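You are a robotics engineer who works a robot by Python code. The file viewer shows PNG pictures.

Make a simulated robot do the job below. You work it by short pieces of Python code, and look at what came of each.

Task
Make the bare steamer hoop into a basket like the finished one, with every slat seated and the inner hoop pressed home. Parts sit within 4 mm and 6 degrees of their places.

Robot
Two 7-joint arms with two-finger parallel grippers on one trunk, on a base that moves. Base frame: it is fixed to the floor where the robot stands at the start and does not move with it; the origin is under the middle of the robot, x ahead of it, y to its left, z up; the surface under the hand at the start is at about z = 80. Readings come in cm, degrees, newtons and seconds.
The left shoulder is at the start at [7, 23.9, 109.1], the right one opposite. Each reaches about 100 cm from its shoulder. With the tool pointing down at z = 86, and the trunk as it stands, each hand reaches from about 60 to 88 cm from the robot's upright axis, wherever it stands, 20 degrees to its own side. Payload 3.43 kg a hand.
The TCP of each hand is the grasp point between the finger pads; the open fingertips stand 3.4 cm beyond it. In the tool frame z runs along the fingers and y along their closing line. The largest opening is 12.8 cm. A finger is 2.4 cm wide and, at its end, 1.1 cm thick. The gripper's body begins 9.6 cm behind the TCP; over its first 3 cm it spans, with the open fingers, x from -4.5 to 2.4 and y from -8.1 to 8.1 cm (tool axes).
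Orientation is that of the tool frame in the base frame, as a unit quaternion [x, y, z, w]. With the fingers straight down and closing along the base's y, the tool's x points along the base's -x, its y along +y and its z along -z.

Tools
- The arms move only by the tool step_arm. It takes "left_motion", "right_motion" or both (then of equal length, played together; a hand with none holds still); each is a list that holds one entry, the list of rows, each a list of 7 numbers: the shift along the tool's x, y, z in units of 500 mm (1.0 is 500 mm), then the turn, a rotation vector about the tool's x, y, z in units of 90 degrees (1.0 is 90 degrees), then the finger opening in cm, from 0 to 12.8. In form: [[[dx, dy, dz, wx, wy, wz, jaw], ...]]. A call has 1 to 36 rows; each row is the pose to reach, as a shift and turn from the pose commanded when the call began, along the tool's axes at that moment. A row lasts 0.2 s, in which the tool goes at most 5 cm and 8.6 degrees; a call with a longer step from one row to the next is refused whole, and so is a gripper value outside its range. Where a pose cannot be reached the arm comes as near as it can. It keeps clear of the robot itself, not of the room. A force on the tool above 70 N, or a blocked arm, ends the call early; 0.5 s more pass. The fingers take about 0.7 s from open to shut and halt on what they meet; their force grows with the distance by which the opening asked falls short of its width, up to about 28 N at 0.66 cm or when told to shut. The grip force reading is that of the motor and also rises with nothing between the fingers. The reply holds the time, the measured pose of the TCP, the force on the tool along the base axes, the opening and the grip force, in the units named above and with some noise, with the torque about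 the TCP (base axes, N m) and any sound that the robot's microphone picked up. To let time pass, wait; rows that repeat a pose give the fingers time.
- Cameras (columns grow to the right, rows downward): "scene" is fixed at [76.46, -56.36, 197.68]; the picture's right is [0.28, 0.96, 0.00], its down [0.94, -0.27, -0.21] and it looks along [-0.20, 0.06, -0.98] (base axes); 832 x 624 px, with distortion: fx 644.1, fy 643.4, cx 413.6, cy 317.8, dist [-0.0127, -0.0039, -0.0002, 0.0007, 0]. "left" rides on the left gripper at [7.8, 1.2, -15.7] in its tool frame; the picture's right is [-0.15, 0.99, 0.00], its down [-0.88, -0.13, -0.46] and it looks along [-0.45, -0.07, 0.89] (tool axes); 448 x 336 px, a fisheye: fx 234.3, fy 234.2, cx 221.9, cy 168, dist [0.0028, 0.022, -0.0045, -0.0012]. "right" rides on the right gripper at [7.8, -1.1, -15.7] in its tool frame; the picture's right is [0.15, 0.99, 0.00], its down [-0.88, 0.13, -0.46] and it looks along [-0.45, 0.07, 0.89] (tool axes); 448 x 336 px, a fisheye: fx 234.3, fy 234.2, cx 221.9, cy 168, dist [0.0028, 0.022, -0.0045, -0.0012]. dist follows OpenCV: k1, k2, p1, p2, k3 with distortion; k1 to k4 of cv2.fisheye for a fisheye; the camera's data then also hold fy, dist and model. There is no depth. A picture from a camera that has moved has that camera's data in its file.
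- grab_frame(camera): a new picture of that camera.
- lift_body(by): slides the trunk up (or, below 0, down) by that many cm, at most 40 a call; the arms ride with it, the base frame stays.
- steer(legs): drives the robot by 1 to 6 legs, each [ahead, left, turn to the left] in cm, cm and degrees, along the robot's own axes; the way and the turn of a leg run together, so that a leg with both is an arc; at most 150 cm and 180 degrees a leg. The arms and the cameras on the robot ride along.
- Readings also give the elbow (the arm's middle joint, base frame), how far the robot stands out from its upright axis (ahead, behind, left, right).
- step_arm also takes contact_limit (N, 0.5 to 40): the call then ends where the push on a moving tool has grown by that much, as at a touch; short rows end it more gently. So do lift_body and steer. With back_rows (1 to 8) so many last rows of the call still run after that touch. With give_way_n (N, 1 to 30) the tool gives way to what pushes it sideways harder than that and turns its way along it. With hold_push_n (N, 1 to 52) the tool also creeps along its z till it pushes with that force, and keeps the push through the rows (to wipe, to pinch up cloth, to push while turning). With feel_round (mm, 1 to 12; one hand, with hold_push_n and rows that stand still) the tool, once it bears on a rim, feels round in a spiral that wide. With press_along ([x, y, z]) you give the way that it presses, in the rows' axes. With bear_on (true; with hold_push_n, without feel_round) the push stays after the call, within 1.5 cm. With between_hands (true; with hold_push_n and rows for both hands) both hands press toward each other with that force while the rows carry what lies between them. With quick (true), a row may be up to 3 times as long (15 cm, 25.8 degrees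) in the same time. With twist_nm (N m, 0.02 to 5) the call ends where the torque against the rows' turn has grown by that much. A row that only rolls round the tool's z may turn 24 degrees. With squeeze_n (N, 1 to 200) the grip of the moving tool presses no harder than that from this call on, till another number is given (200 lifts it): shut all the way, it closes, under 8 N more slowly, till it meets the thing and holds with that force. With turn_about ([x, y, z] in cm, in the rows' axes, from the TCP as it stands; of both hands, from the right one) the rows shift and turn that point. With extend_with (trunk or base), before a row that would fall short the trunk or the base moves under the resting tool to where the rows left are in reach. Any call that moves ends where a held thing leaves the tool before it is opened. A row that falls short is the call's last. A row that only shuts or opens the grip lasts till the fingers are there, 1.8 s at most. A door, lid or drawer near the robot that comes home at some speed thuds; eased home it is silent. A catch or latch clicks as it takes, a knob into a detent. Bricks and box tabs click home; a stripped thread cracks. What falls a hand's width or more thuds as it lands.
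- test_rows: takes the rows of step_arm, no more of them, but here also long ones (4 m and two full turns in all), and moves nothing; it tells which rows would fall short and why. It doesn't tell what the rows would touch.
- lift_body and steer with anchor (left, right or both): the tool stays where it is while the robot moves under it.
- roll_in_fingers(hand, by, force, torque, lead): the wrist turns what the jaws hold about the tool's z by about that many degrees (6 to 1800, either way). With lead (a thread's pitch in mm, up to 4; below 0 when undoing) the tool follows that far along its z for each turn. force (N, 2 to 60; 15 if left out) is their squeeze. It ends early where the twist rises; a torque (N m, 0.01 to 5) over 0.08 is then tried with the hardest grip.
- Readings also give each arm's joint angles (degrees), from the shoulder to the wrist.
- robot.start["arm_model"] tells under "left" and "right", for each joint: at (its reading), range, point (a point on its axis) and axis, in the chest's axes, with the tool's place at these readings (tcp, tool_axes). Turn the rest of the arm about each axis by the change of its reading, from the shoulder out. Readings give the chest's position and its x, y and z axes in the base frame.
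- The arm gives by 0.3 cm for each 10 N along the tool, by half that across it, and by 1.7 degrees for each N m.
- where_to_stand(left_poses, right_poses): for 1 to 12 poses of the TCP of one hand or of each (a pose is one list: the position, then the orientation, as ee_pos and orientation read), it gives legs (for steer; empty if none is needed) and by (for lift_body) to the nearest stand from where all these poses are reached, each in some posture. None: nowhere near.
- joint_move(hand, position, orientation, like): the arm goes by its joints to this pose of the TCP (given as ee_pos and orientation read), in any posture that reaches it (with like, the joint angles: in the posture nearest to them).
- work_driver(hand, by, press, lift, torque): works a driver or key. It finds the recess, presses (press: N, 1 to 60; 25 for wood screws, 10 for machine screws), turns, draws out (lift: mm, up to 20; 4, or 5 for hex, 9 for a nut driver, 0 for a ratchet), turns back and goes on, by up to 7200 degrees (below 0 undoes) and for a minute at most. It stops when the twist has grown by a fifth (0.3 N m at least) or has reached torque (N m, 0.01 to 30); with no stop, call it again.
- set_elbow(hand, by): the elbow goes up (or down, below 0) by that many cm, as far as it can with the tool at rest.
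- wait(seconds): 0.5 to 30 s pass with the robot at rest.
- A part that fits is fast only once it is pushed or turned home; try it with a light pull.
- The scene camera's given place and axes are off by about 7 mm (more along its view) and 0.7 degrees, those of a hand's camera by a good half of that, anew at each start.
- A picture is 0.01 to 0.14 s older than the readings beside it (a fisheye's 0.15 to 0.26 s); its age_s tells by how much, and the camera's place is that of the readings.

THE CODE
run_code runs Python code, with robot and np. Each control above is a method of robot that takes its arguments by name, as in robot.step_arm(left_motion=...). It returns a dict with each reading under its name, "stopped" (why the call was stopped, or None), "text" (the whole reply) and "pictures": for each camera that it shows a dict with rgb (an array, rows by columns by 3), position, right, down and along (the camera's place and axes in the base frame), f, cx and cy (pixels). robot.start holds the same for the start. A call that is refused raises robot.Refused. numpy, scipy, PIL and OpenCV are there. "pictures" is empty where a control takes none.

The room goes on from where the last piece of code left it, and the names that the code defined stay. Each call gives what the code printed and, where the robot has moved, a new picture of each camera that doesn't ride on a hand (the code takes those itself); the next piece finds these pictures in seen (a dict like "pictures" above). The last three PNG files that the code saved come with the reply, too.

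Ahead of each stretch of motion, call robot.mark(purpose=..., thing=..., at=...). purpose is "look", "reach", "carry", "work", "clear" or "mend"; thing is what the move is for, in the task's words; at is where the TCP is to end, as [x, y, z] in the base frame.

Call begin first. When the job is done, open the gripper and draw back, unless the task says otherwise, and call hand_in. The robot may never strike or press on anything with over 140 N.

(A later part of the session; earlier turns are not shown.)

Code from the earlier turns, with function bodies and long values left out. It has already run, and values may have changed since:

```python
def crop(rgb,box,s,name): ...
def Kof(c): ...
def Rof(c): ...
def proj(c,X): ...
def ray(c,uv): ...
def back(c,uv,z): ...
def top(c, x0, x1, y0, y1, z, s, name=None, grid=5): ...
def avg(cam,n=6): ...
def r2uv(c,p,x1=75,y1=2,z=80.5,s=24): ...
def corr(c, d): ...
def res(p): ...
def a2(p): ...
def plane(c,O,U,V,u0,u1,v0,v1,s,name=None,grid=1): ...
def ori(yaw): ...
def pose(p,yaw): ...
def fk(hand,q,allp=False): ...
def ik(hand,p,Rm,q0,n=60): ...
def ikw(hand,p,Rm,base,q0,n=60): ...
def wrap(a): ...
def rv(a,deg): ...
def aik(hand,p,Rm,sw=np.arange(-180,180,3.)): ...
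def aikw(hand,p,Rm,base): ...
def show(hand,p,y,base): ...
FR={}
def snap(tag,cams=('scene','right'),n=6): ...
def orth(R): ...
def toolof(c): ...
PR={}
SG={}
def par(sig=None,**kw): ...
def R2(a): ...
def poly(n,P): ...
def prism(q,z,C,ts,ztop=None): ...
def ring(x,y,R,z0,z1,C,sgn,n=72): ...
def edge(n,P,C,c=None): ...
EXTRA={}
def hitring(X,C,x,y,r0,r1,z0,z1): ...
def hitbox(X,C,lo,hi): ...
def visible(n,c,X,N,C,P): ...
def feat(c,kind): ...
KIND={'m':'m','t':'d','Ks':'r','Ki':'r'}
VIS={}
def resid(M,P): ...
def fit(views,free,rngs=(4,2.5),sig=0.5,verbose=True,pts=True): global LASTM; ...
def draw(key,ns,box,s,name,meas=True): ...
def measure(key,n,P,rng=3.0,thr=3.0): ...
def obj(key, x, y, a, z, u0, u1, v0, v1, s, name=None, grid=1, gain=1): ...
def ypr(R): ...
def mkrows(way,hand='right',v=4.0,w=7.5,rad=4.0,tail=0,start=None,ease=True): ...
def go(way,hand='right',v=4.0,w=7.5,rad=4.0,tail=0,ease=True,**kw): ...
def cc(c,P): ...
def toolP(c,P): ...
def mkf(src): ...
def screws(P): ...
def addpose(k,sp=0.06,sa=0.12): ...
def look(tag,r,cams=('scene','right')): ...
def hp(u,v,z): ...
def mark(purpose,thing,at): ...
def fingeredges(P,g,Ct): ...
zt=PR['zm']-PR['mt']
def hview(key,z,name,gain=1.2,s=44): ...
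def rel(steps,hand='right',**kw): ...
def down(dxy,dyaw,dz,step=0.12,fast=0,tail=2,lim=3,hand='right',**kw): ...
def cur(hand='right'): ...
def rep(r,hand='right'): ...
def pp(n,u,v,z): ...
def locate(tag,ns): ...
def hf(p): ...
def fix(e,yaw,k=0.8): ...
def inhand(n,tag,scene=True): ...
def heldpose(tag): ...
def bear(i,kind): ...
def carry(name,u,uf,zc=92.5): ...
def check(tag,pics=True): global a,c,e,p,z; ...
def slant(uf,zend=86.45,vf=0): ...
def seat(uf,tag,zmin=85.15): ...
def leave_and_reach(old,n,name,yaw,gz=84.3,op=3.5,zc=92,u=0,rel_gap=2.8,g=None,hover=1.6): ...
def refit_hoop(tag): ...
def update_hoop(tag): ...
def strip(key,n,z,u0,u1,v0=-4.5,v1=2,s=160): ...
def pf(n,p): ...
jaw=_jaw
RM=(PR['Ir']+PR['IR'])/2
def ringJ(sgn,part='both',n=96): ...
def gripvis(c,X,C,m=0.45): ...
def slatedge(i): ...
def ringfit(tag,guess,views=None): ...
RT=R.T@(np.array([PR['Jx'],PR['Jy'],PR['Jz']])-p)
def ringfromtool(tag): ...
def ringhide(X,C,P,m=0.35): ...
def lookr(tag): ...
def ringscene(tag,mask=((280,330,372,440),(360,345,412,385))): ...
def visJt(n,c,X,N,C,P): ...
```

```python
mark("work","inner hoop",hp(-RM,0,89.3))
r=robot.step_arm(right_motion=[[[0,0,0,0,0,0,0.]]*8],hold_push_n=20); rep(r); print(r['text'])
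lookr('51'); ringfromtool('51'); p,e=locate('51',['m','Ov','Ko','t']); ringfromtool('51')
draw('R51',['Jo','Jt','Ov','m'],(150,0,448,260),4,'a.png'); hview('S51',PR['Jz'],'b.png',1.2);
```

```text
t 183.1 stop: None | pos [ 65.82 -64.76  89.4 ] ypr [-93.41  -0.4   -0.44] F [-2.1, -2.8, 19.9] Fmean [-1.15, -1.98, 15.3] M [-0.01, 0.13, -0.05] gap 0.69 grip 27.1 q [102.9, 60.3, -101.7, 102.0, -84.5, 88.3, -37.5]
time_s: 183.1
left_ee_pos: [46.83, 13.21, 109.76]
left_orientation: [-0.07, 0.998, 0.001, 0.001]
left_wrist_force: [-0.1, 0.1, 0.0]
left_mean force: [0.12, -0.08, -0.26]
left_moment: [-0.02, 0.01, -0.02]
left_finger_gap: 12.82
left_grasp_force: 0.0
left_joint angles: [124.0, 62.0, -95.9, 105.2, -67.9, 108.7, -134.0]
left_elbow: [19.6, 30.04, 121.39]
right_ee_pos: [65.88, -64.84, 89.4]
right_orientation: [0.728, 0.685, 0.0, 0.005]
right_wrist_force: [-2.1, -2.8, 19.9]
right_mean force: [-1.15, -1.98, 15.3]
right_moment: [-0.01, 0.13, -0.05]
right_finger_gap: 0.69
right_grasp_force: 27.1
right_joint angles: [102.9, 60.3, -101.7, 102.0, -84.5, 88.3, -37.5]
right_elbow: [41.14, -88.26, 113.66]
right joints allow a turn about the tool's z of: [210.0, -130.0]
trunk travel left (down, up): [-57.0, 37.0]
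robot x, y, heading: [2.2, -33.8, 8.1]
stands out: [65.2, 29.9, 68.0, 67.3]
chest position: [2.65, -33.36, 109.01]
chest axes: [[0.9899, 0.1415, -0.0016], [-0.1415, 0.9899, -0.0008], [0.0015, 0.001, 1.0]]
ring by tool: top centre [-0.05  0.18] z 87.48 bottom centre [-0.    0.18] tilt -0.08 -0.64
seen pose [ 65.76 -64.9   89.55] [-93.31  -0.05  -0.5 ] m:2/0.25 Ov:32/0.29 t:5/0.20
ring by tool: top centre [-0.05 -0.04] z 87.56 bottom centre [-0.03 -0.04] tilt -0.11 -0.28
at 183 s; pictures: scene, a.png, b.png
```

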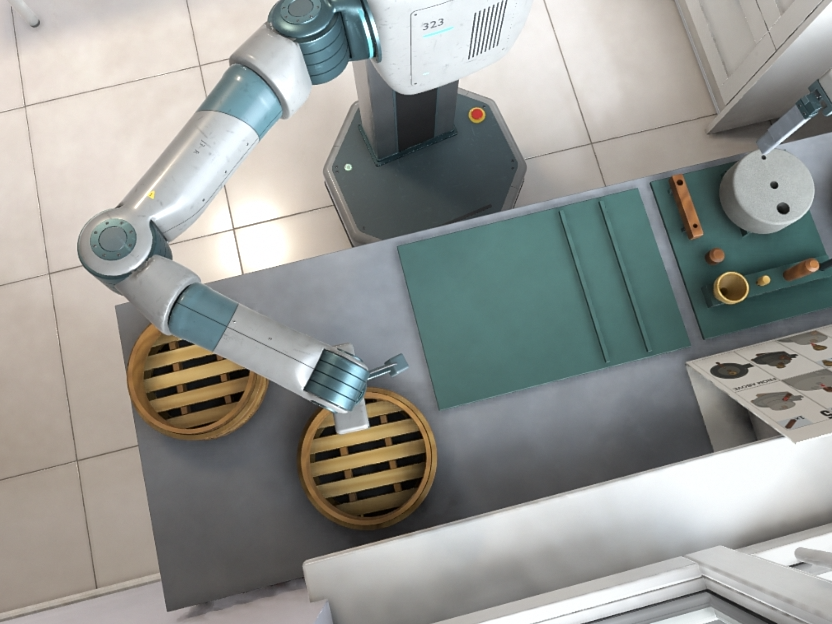

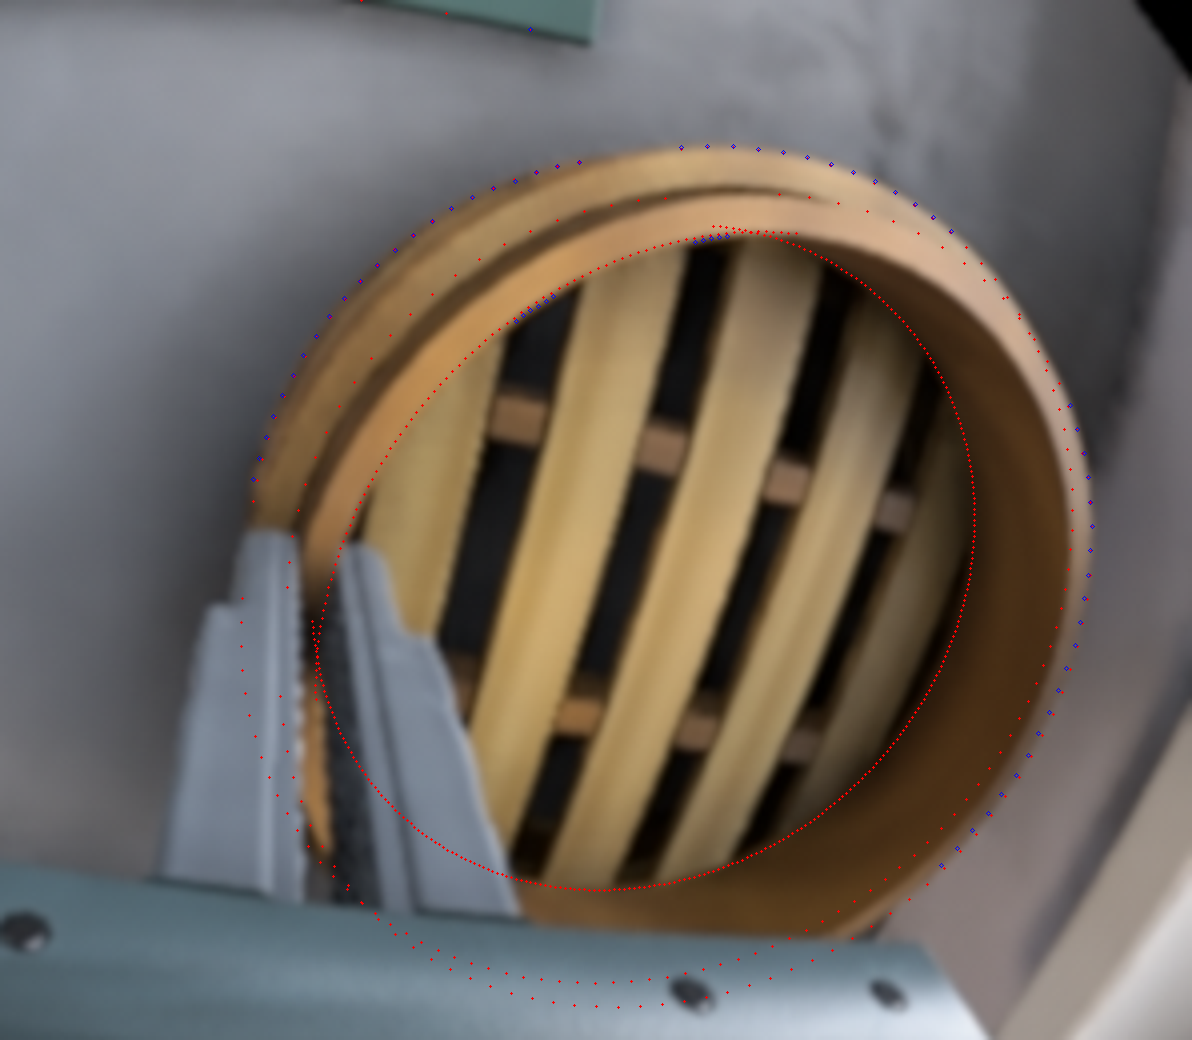

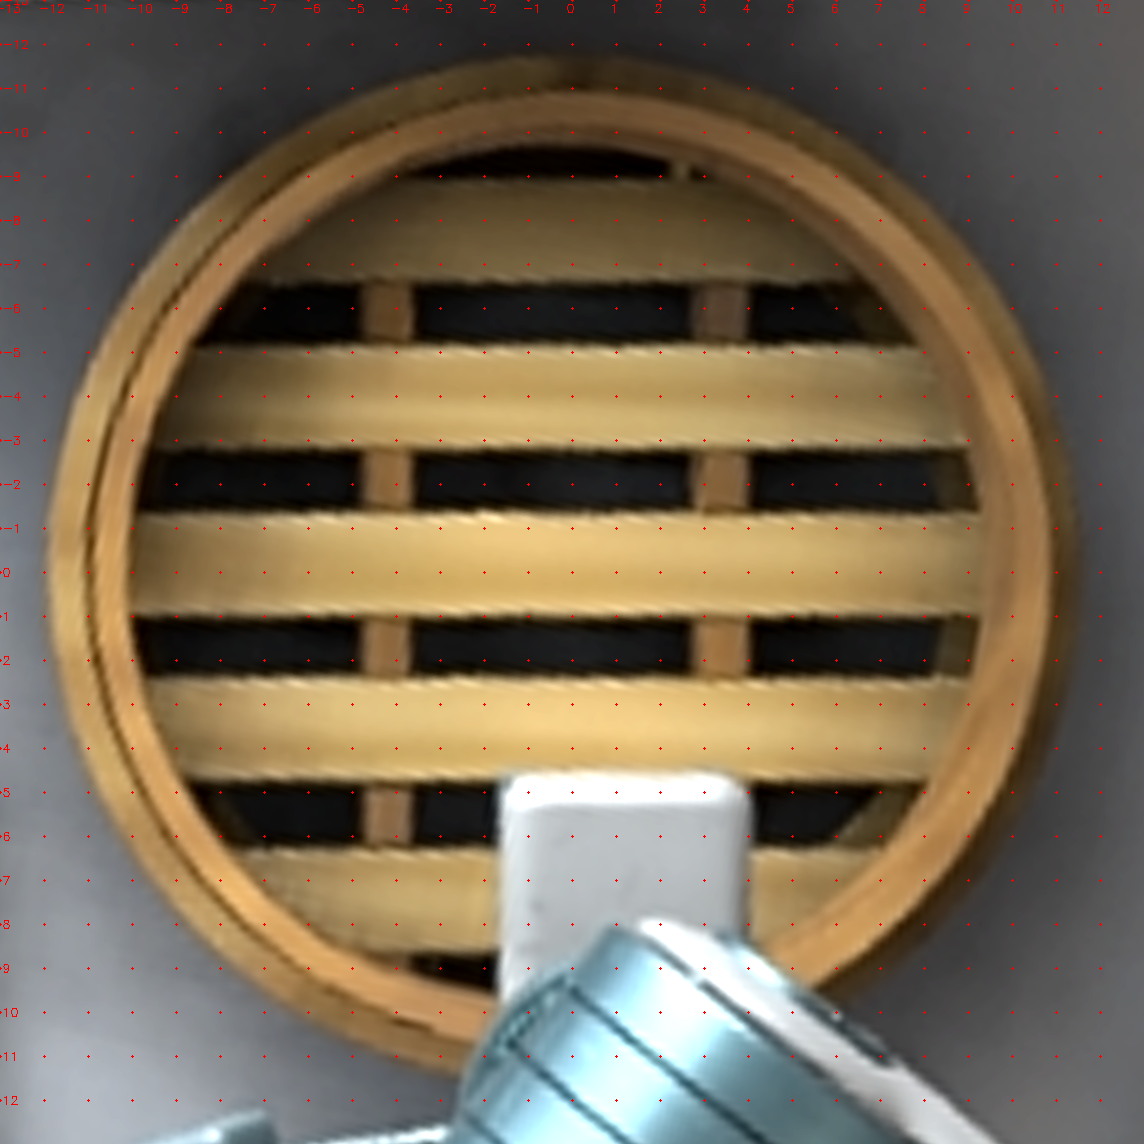

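```python
mark("work","inner hoop (light pull)",hp(-RM,0,89.7))
r=rel([([0,0,h],0,0) for h in (0.25,0.5,0.7,0.85,0.95,0.95,0.95,0.95)])
lookr('52')
A=FR['R50']['rgb'].astype(float);B=FR['R52']['rgb'].astype(float); B*=A.mean()/B.mean()
crop(np.clip(128+3*(B-A),0,255).astype(np.uint8),(0,0,448,260),3,'a.png')
ringfromtool('52'); print('vs hoop only'); p,e=locate('52',['Ov']); ringfromtool('52'); print('before'); locate('50',['Ov']); ringfromtool('50')
draw('R52',['Ov','m'],(150,0,448,260),4,'b.png')
```

```text
t 184.8 stop: None | pos [ 65.89 -64.89  89.34] ypr [-93.26  -0.12  -0.36] F [-0.6, 0.7, -1.2] Fmean [0.17, 0.56, -1.24] M [-0.09, 0.06, 0.04] gap 0.69 grip 28.1 q [103.0, 60.4, -101.5, 102.3, -84.3, 88.6, -37.4]
ring by tool: top centre [0.09 0.  ] z 87.29 bottom centre [0.11 0.  ] tilt -0.01 -0.31
vs hoop only
seen pose [ 65.79 -64.9   89.3 ] [-93.28  -0.05  -0.32] Ov:35/0.14
ring by tool: top centre [-0.02 -0.02] z 87.31 bottom centre [-0.   -0.01] tilt 0.06 -0.28
before
seen pose [ 65.79 -64.9   89.31] [-93.34  -0.2    0.09] Ov:36/0.19
ring by tool: top centre [-0.01 -0.01] z 87.34 bottom centre [0.02 0.03] tilt 0.48 -0.43
at 185 s; pictures: scene, a.png, b.png
```

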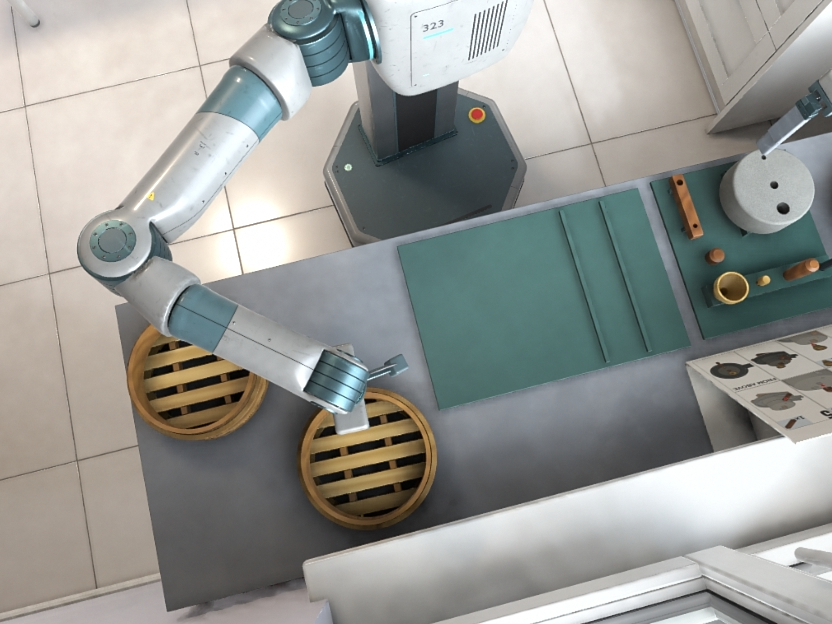

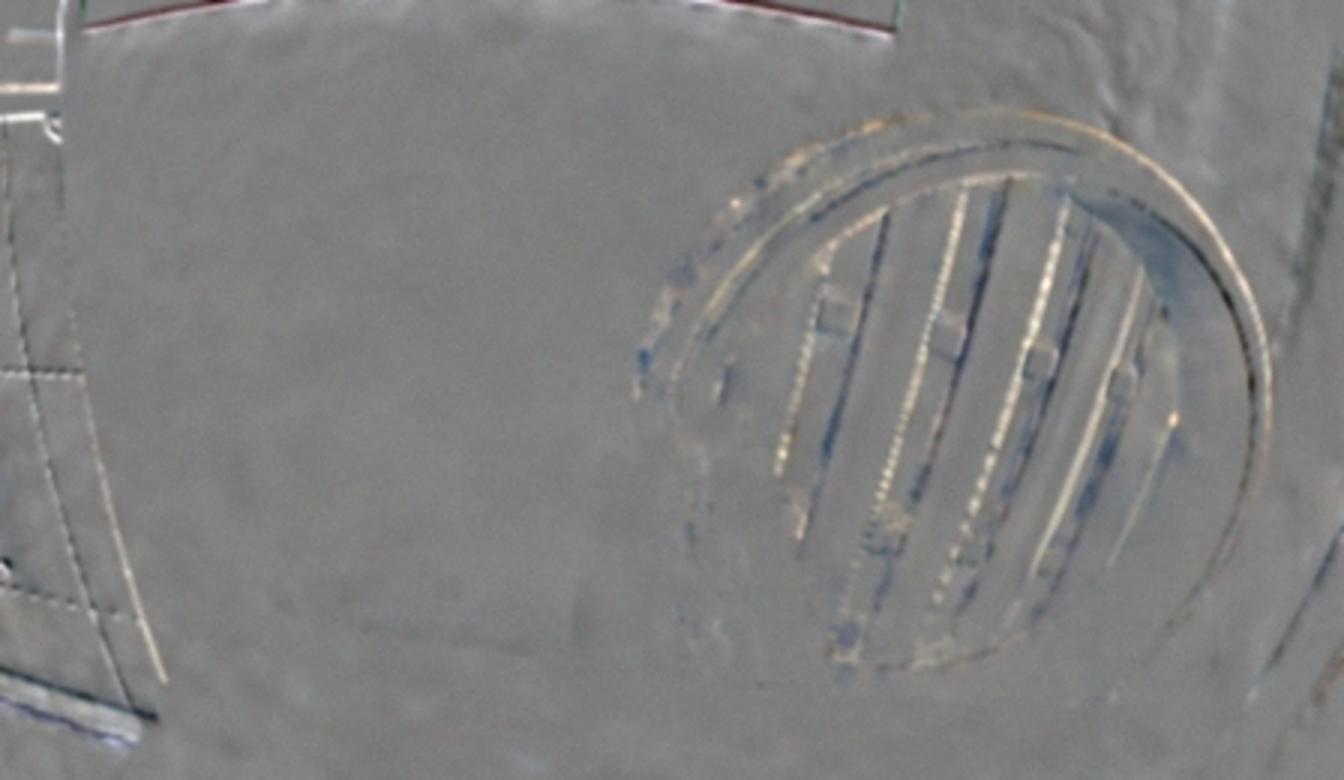

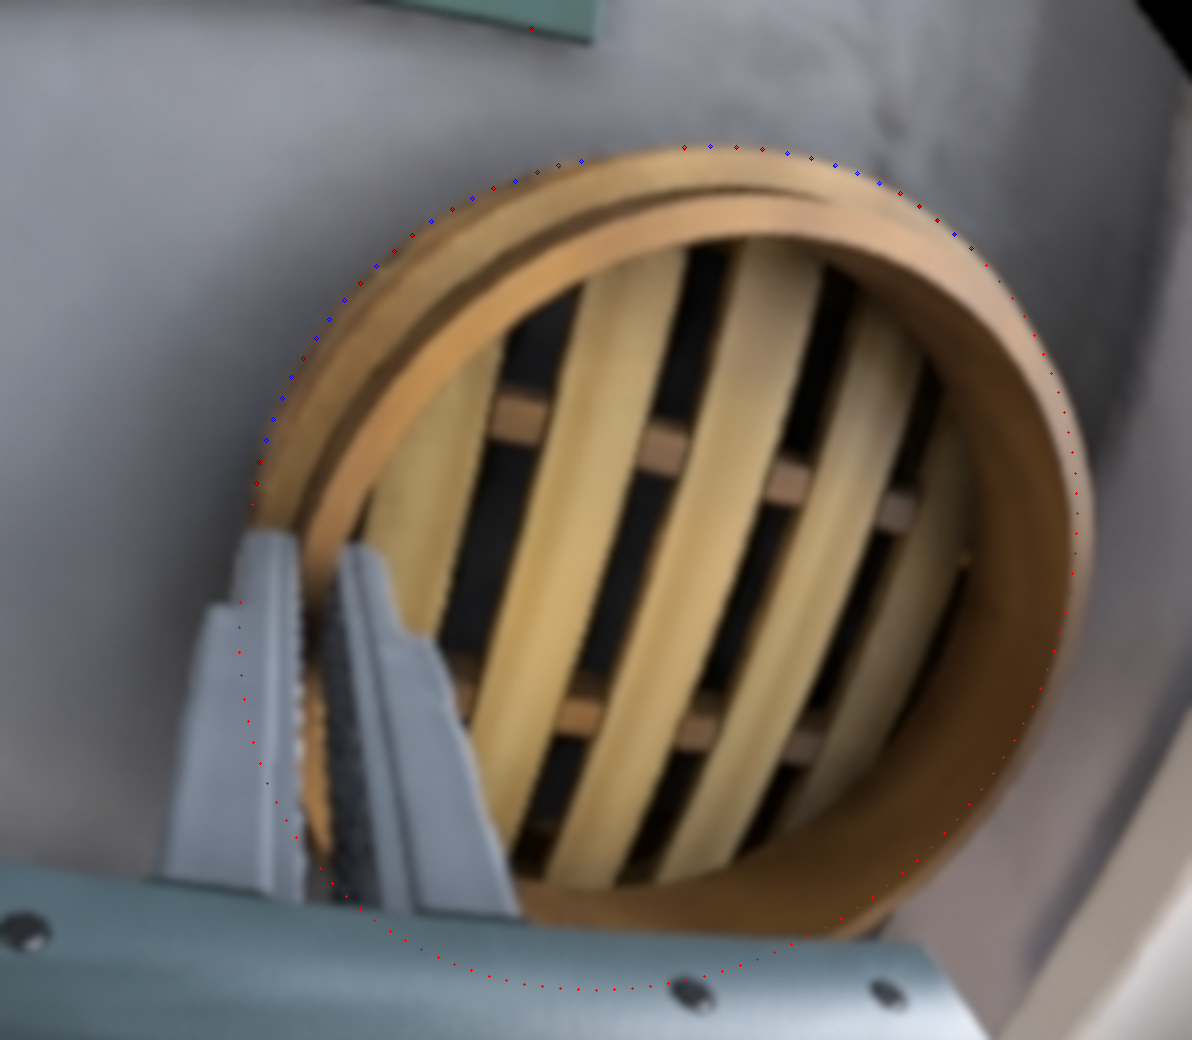

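```python
r=rel([([0,0,h],0,0) for h in (0.12,0.24,0.35,0.35,0.35,0.35,0.35)])
lookr('53')
A=FR['R52']['rgb'].astype(float);B=FR['R53']['rgb'].astype(float); B*=A.mean()/B.mean()
crop(np.clip(128+3*(B-A),0,255).astype(np.uint8),(0,0,448,260),3,'a.png')
ringfromtool('53'); print('vs hoop only'); p,e=locate('53',['Ov']); ringfromtool('53')
```

```text
t 186.3 stop: None | pos [ 65.83 -64.87  89.55] ypr [-93.38   0.19  -0.37] F [-0.3, 0.1, -3.7] Fmean [0.33, 0.09, -3.22] M [0.01, 0.16, 0.01] gap 0.69 grip 27.9 q [103.1, 60.2, -101.4, 102.0, -83.9, 89.0, -37.4]
ring by tool: top centre [0.03 0.04] z 87.51 bottom centre [0.03 0.04] tilt -0.04 -0.01
vs hoop only
seen pose [ 65.87 -64.87  89.39] [-93.36   0.24  -0.36] Ov:34/0.19
ring by tool: top centre [ 0.05 -0.  ] z 87.34 bottom centre [ 0.05 -0.  ] tilt 0.02 0.02
at 186 s; pictures: scene, a.png
```

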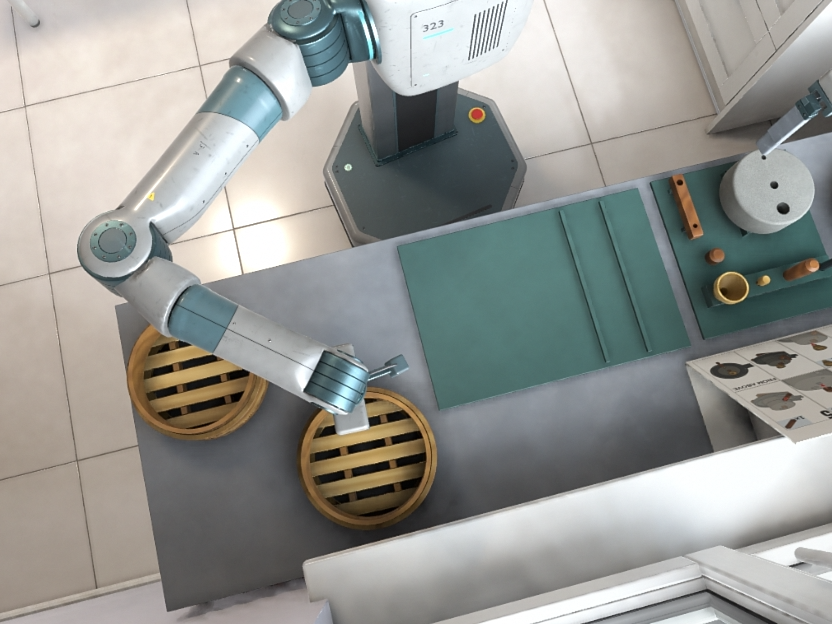

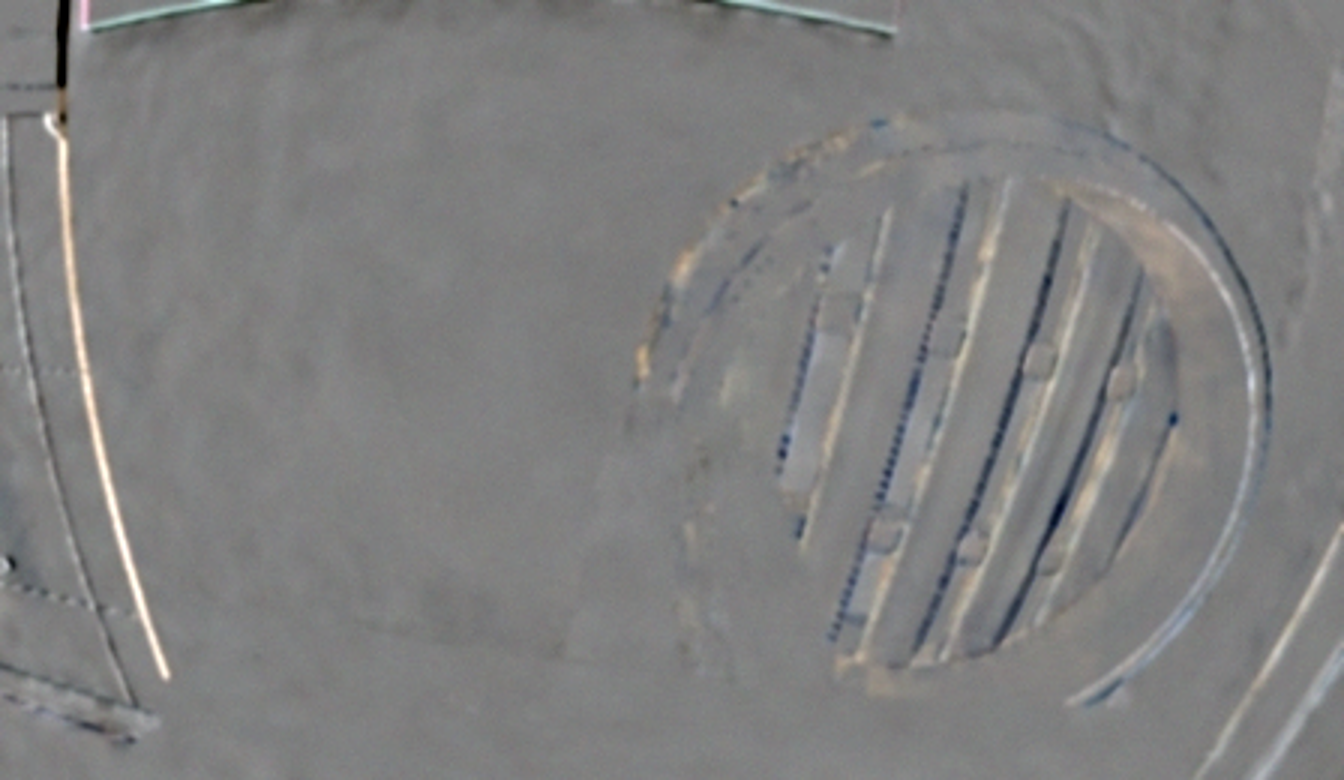

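```python
r=rel([([0,0,-h],0,0) for h in (0.18,0.35,0.45)])
mark("clear","inner hoop",[56,-62,101])
r=jaw(3.0,1)
p,Q=cur()
r=go([([p[0],p[1],94.5],Q,4),([56,-62,101],Q,8)],v=2.8,rad=2,tail=2)
lookr('54'); update_hoop('54')
PR.update(Jx=PR['Ox'],Jy=PR['Oy'],Jz=87.37,Jrx=0,Jry=0)
crop(FR['R54']['rgb'],(0,0,448,336),3,'a.png'); hview('S54',82.78,'b.png',1.2); crop(FR['S54']['rgb'],(110,280,460,550),3.6,'c.png')
```

```text
t 187.7 stop: None | pos [ 65.82 -64.79  89.26] ypr [-93.34  -0.23  -0.39] F [0.1, -0.2, 1.4] Fmean None M [0.06, 0.02, -0.04] gap 0.69 grip 27.3 q [102.9, 60.4, -101.4, 102.3, -84.4, 88.6, -37.3]
t 189.0 stop: None | pos [ 65.76 -64.91  89.3 ] ypr [-93.3   -0.19  -0.55] F [0.4, 0.3, 0.8] Fmean [0.28, 0.12, 0.44] M [-0.01, 0.01, 0.01] gap 3.02 grip 0.0 q [102.8, 60.5, -101.4, 102.4, -84.5, 88.6, -37.3]
t 191.0 stop: None | pos [ 56.23 -61.92 100.94] ypr [-93.34  -0.07  -0.28] F [0.6, -0.5, 0.3] Fmean [-0.35, 0.13, 0.2] M [-0.01, 0.01, -0.01] gap 8.05 grip 0.1 q [115.0, 63.4, -95.7, 117.1, -72.7, 99.8, -23.9]
hoop at [ 76.24 -65.45] moved [-0.01  0.03]
at 191 s; pictures: scene, a.png, b.png, c.png
```

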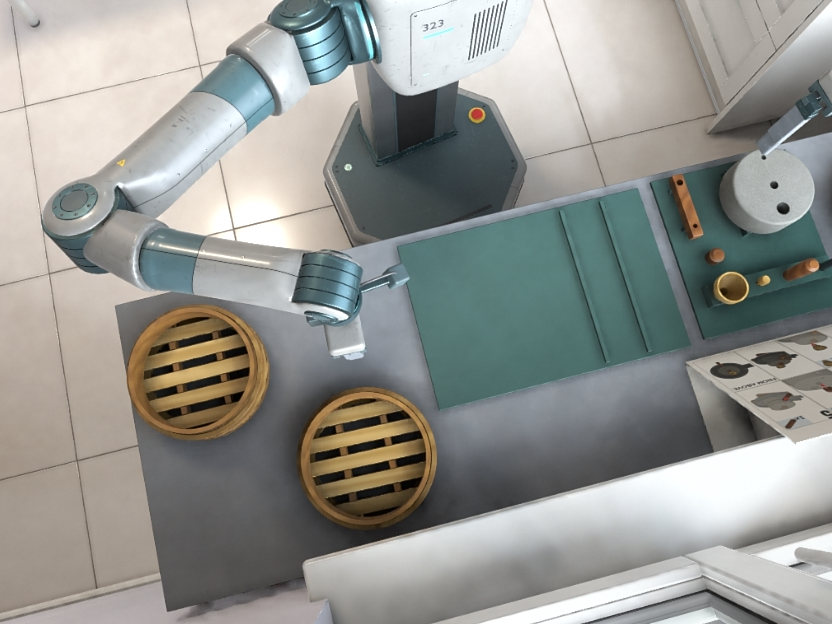

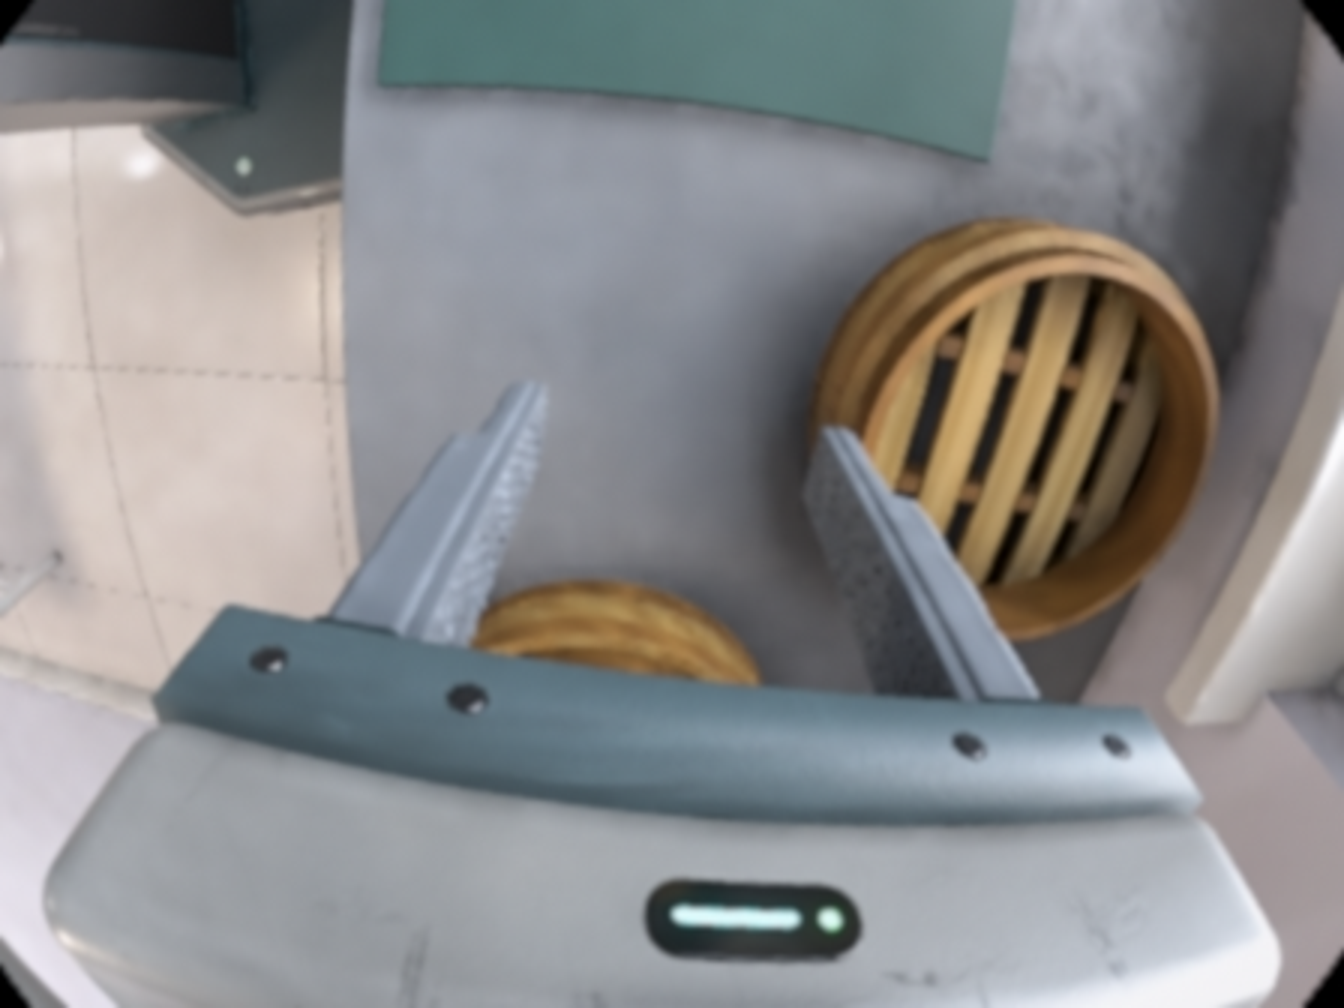

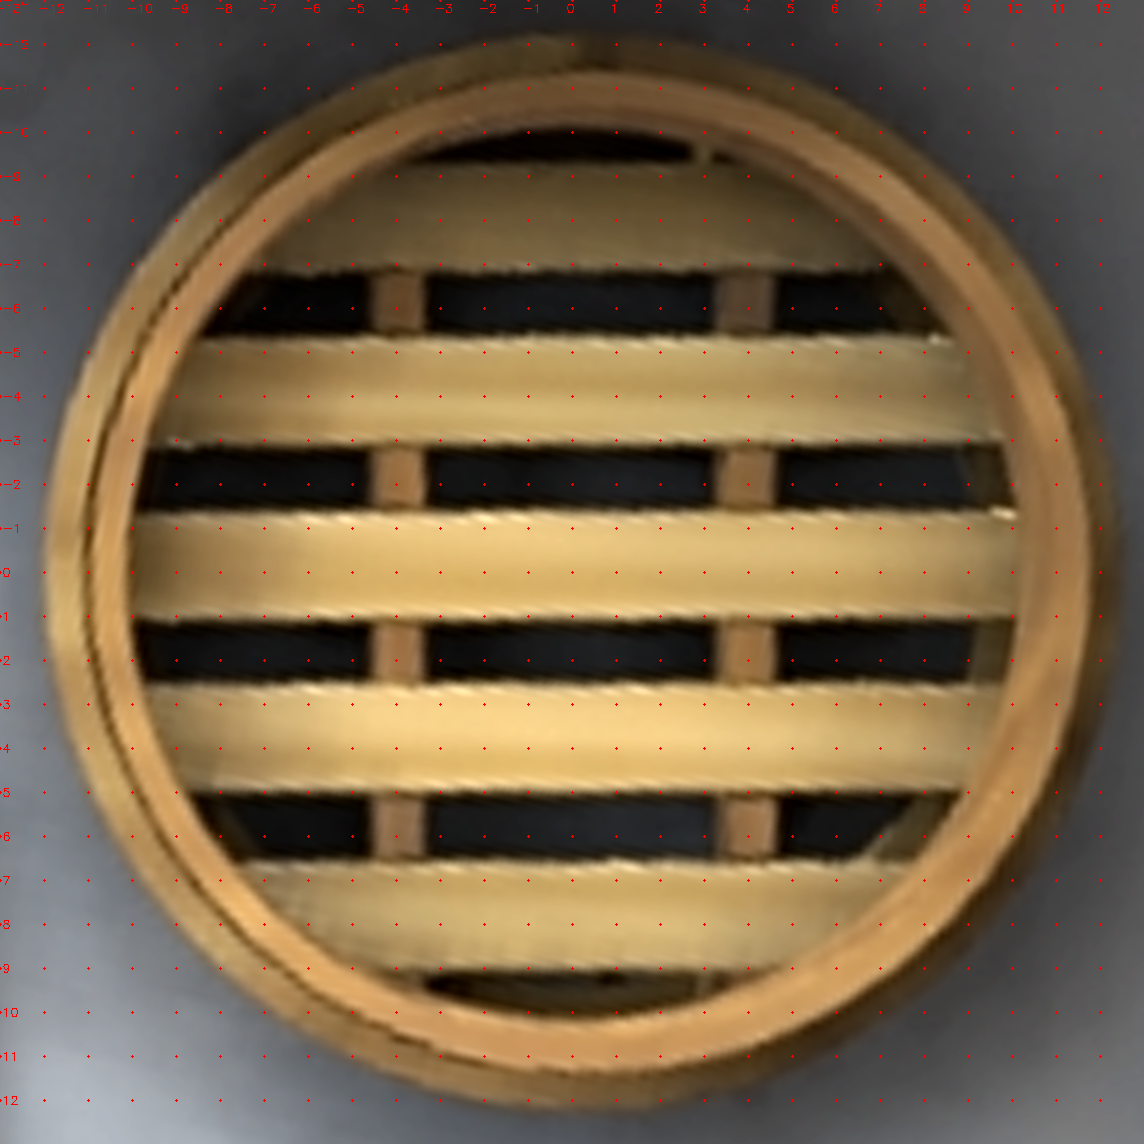

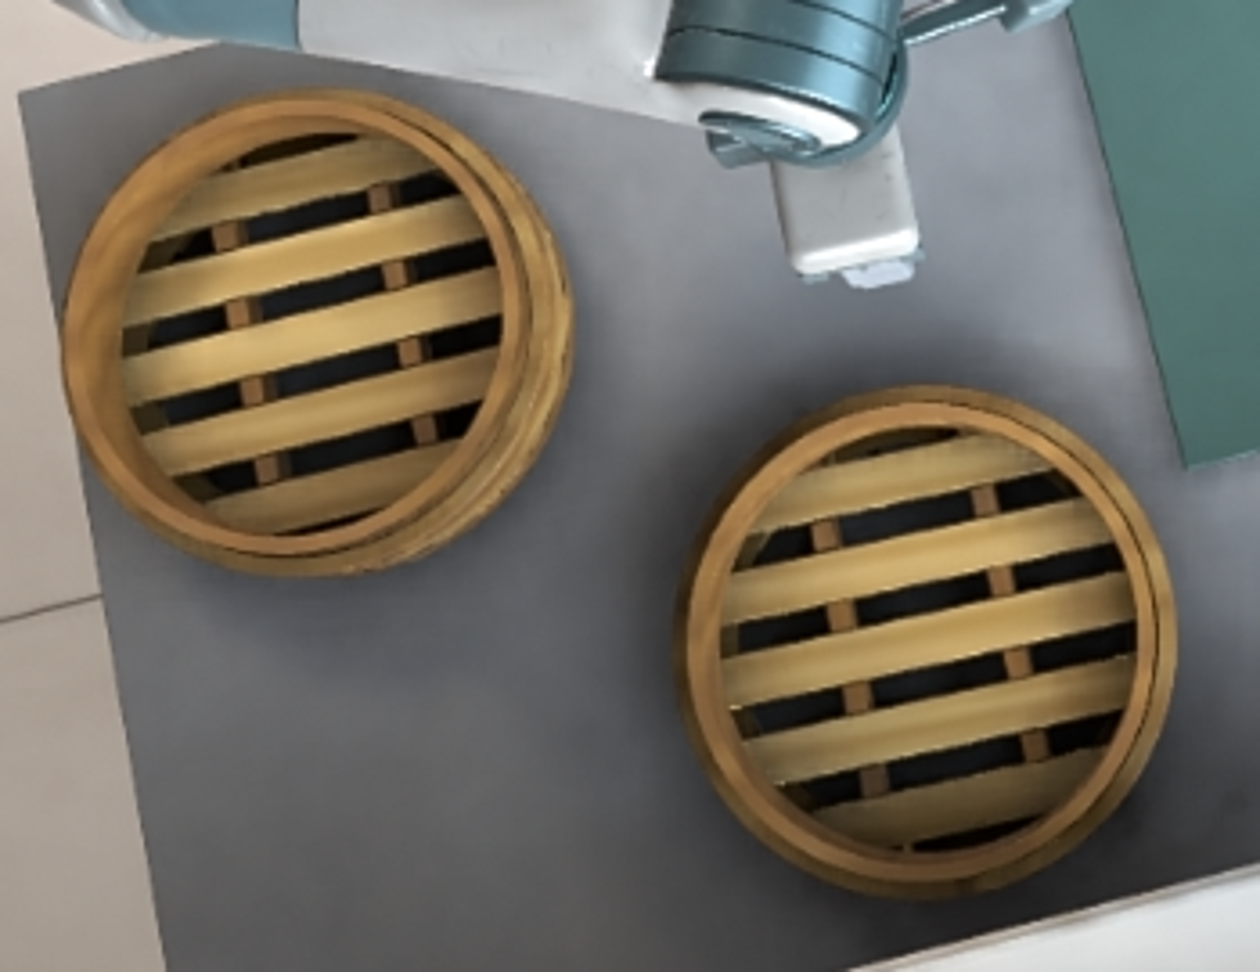

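```python
locate('54',['m','Ov','Ko','t'])
par(0.5,Jx=PR['Ox'],Jy=PR['Oy'],Jz=87.37)
fit({'R54':['Jo','Jt'],'S54':['Jt']},['Jx','Jy','Jz','Jrx','Jry'],rngs=(3,2),pts=False); print('ring off centre',hf([PR['Jx'],PR['Jy']]),'finished top',zt+PR['KH'])
for i in range(5): VIS['s%d'%i]=lambda n,c,X,N,C,P:gripvis(c,X,C)&~hitring(X,C,P['Ox'],P['Oy'],9.6,12,82.9,87.4)
fit({k:['s%d'%i for i in range(5)] for k in ('R54','S54')},['s%d%s'%(i,t) for i in range(5) for t in 'uza'],rngs=(3,2),pts=False)
```

```text
seen pose [ 56.25 -62.01 100.88] [-93.27  -0.05  -0.22] m:18/0.24 Ov:41/0.24 Ko:17/0.15 t:4/0.15
Jx=76.27(0.03)  Jy=-65.47(0.03)  Jz=87.35(0.03)  Jrx=-0.07(0.25)  Jry=0.68(0.35)
R54 Jo:27/0.31 Jt:15/0.29
S54 Jt:110/0.17
ring off centre [ 0.03 -0.01] finished top 87.36848502081624
s0u=-7.81(0.02)  s0z=82.63(0.08)  s0a=0.03(0.22)  s1u=-3.75(0.02)  s1z=82.68(0.05)  s1a=0.05(0.17)  s2u=0.16(0.02)  s2z=82.71(0.04)  s2a=0.11(0.15)  s3u=4.14(0.02)  s3z=82.71(0.04)  s3a=0.19(0.16)  s4u=8.08(0.02)  s4z=82.63(0.05)  s4a=0.21(0.20)
R54 s0:6/0.08 s1:17/0.08 s2:25/0.12 s3:26/0.25 s4:20/0.26
S54 s0:20/0.15 s1:26/0.09 s2:26/0.10 s3:26/0.09 s4:20/0.13
at 191 s; pictures: none, as the robot has not moved
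```

Request:
hand_in()

```text
Handed in.
```

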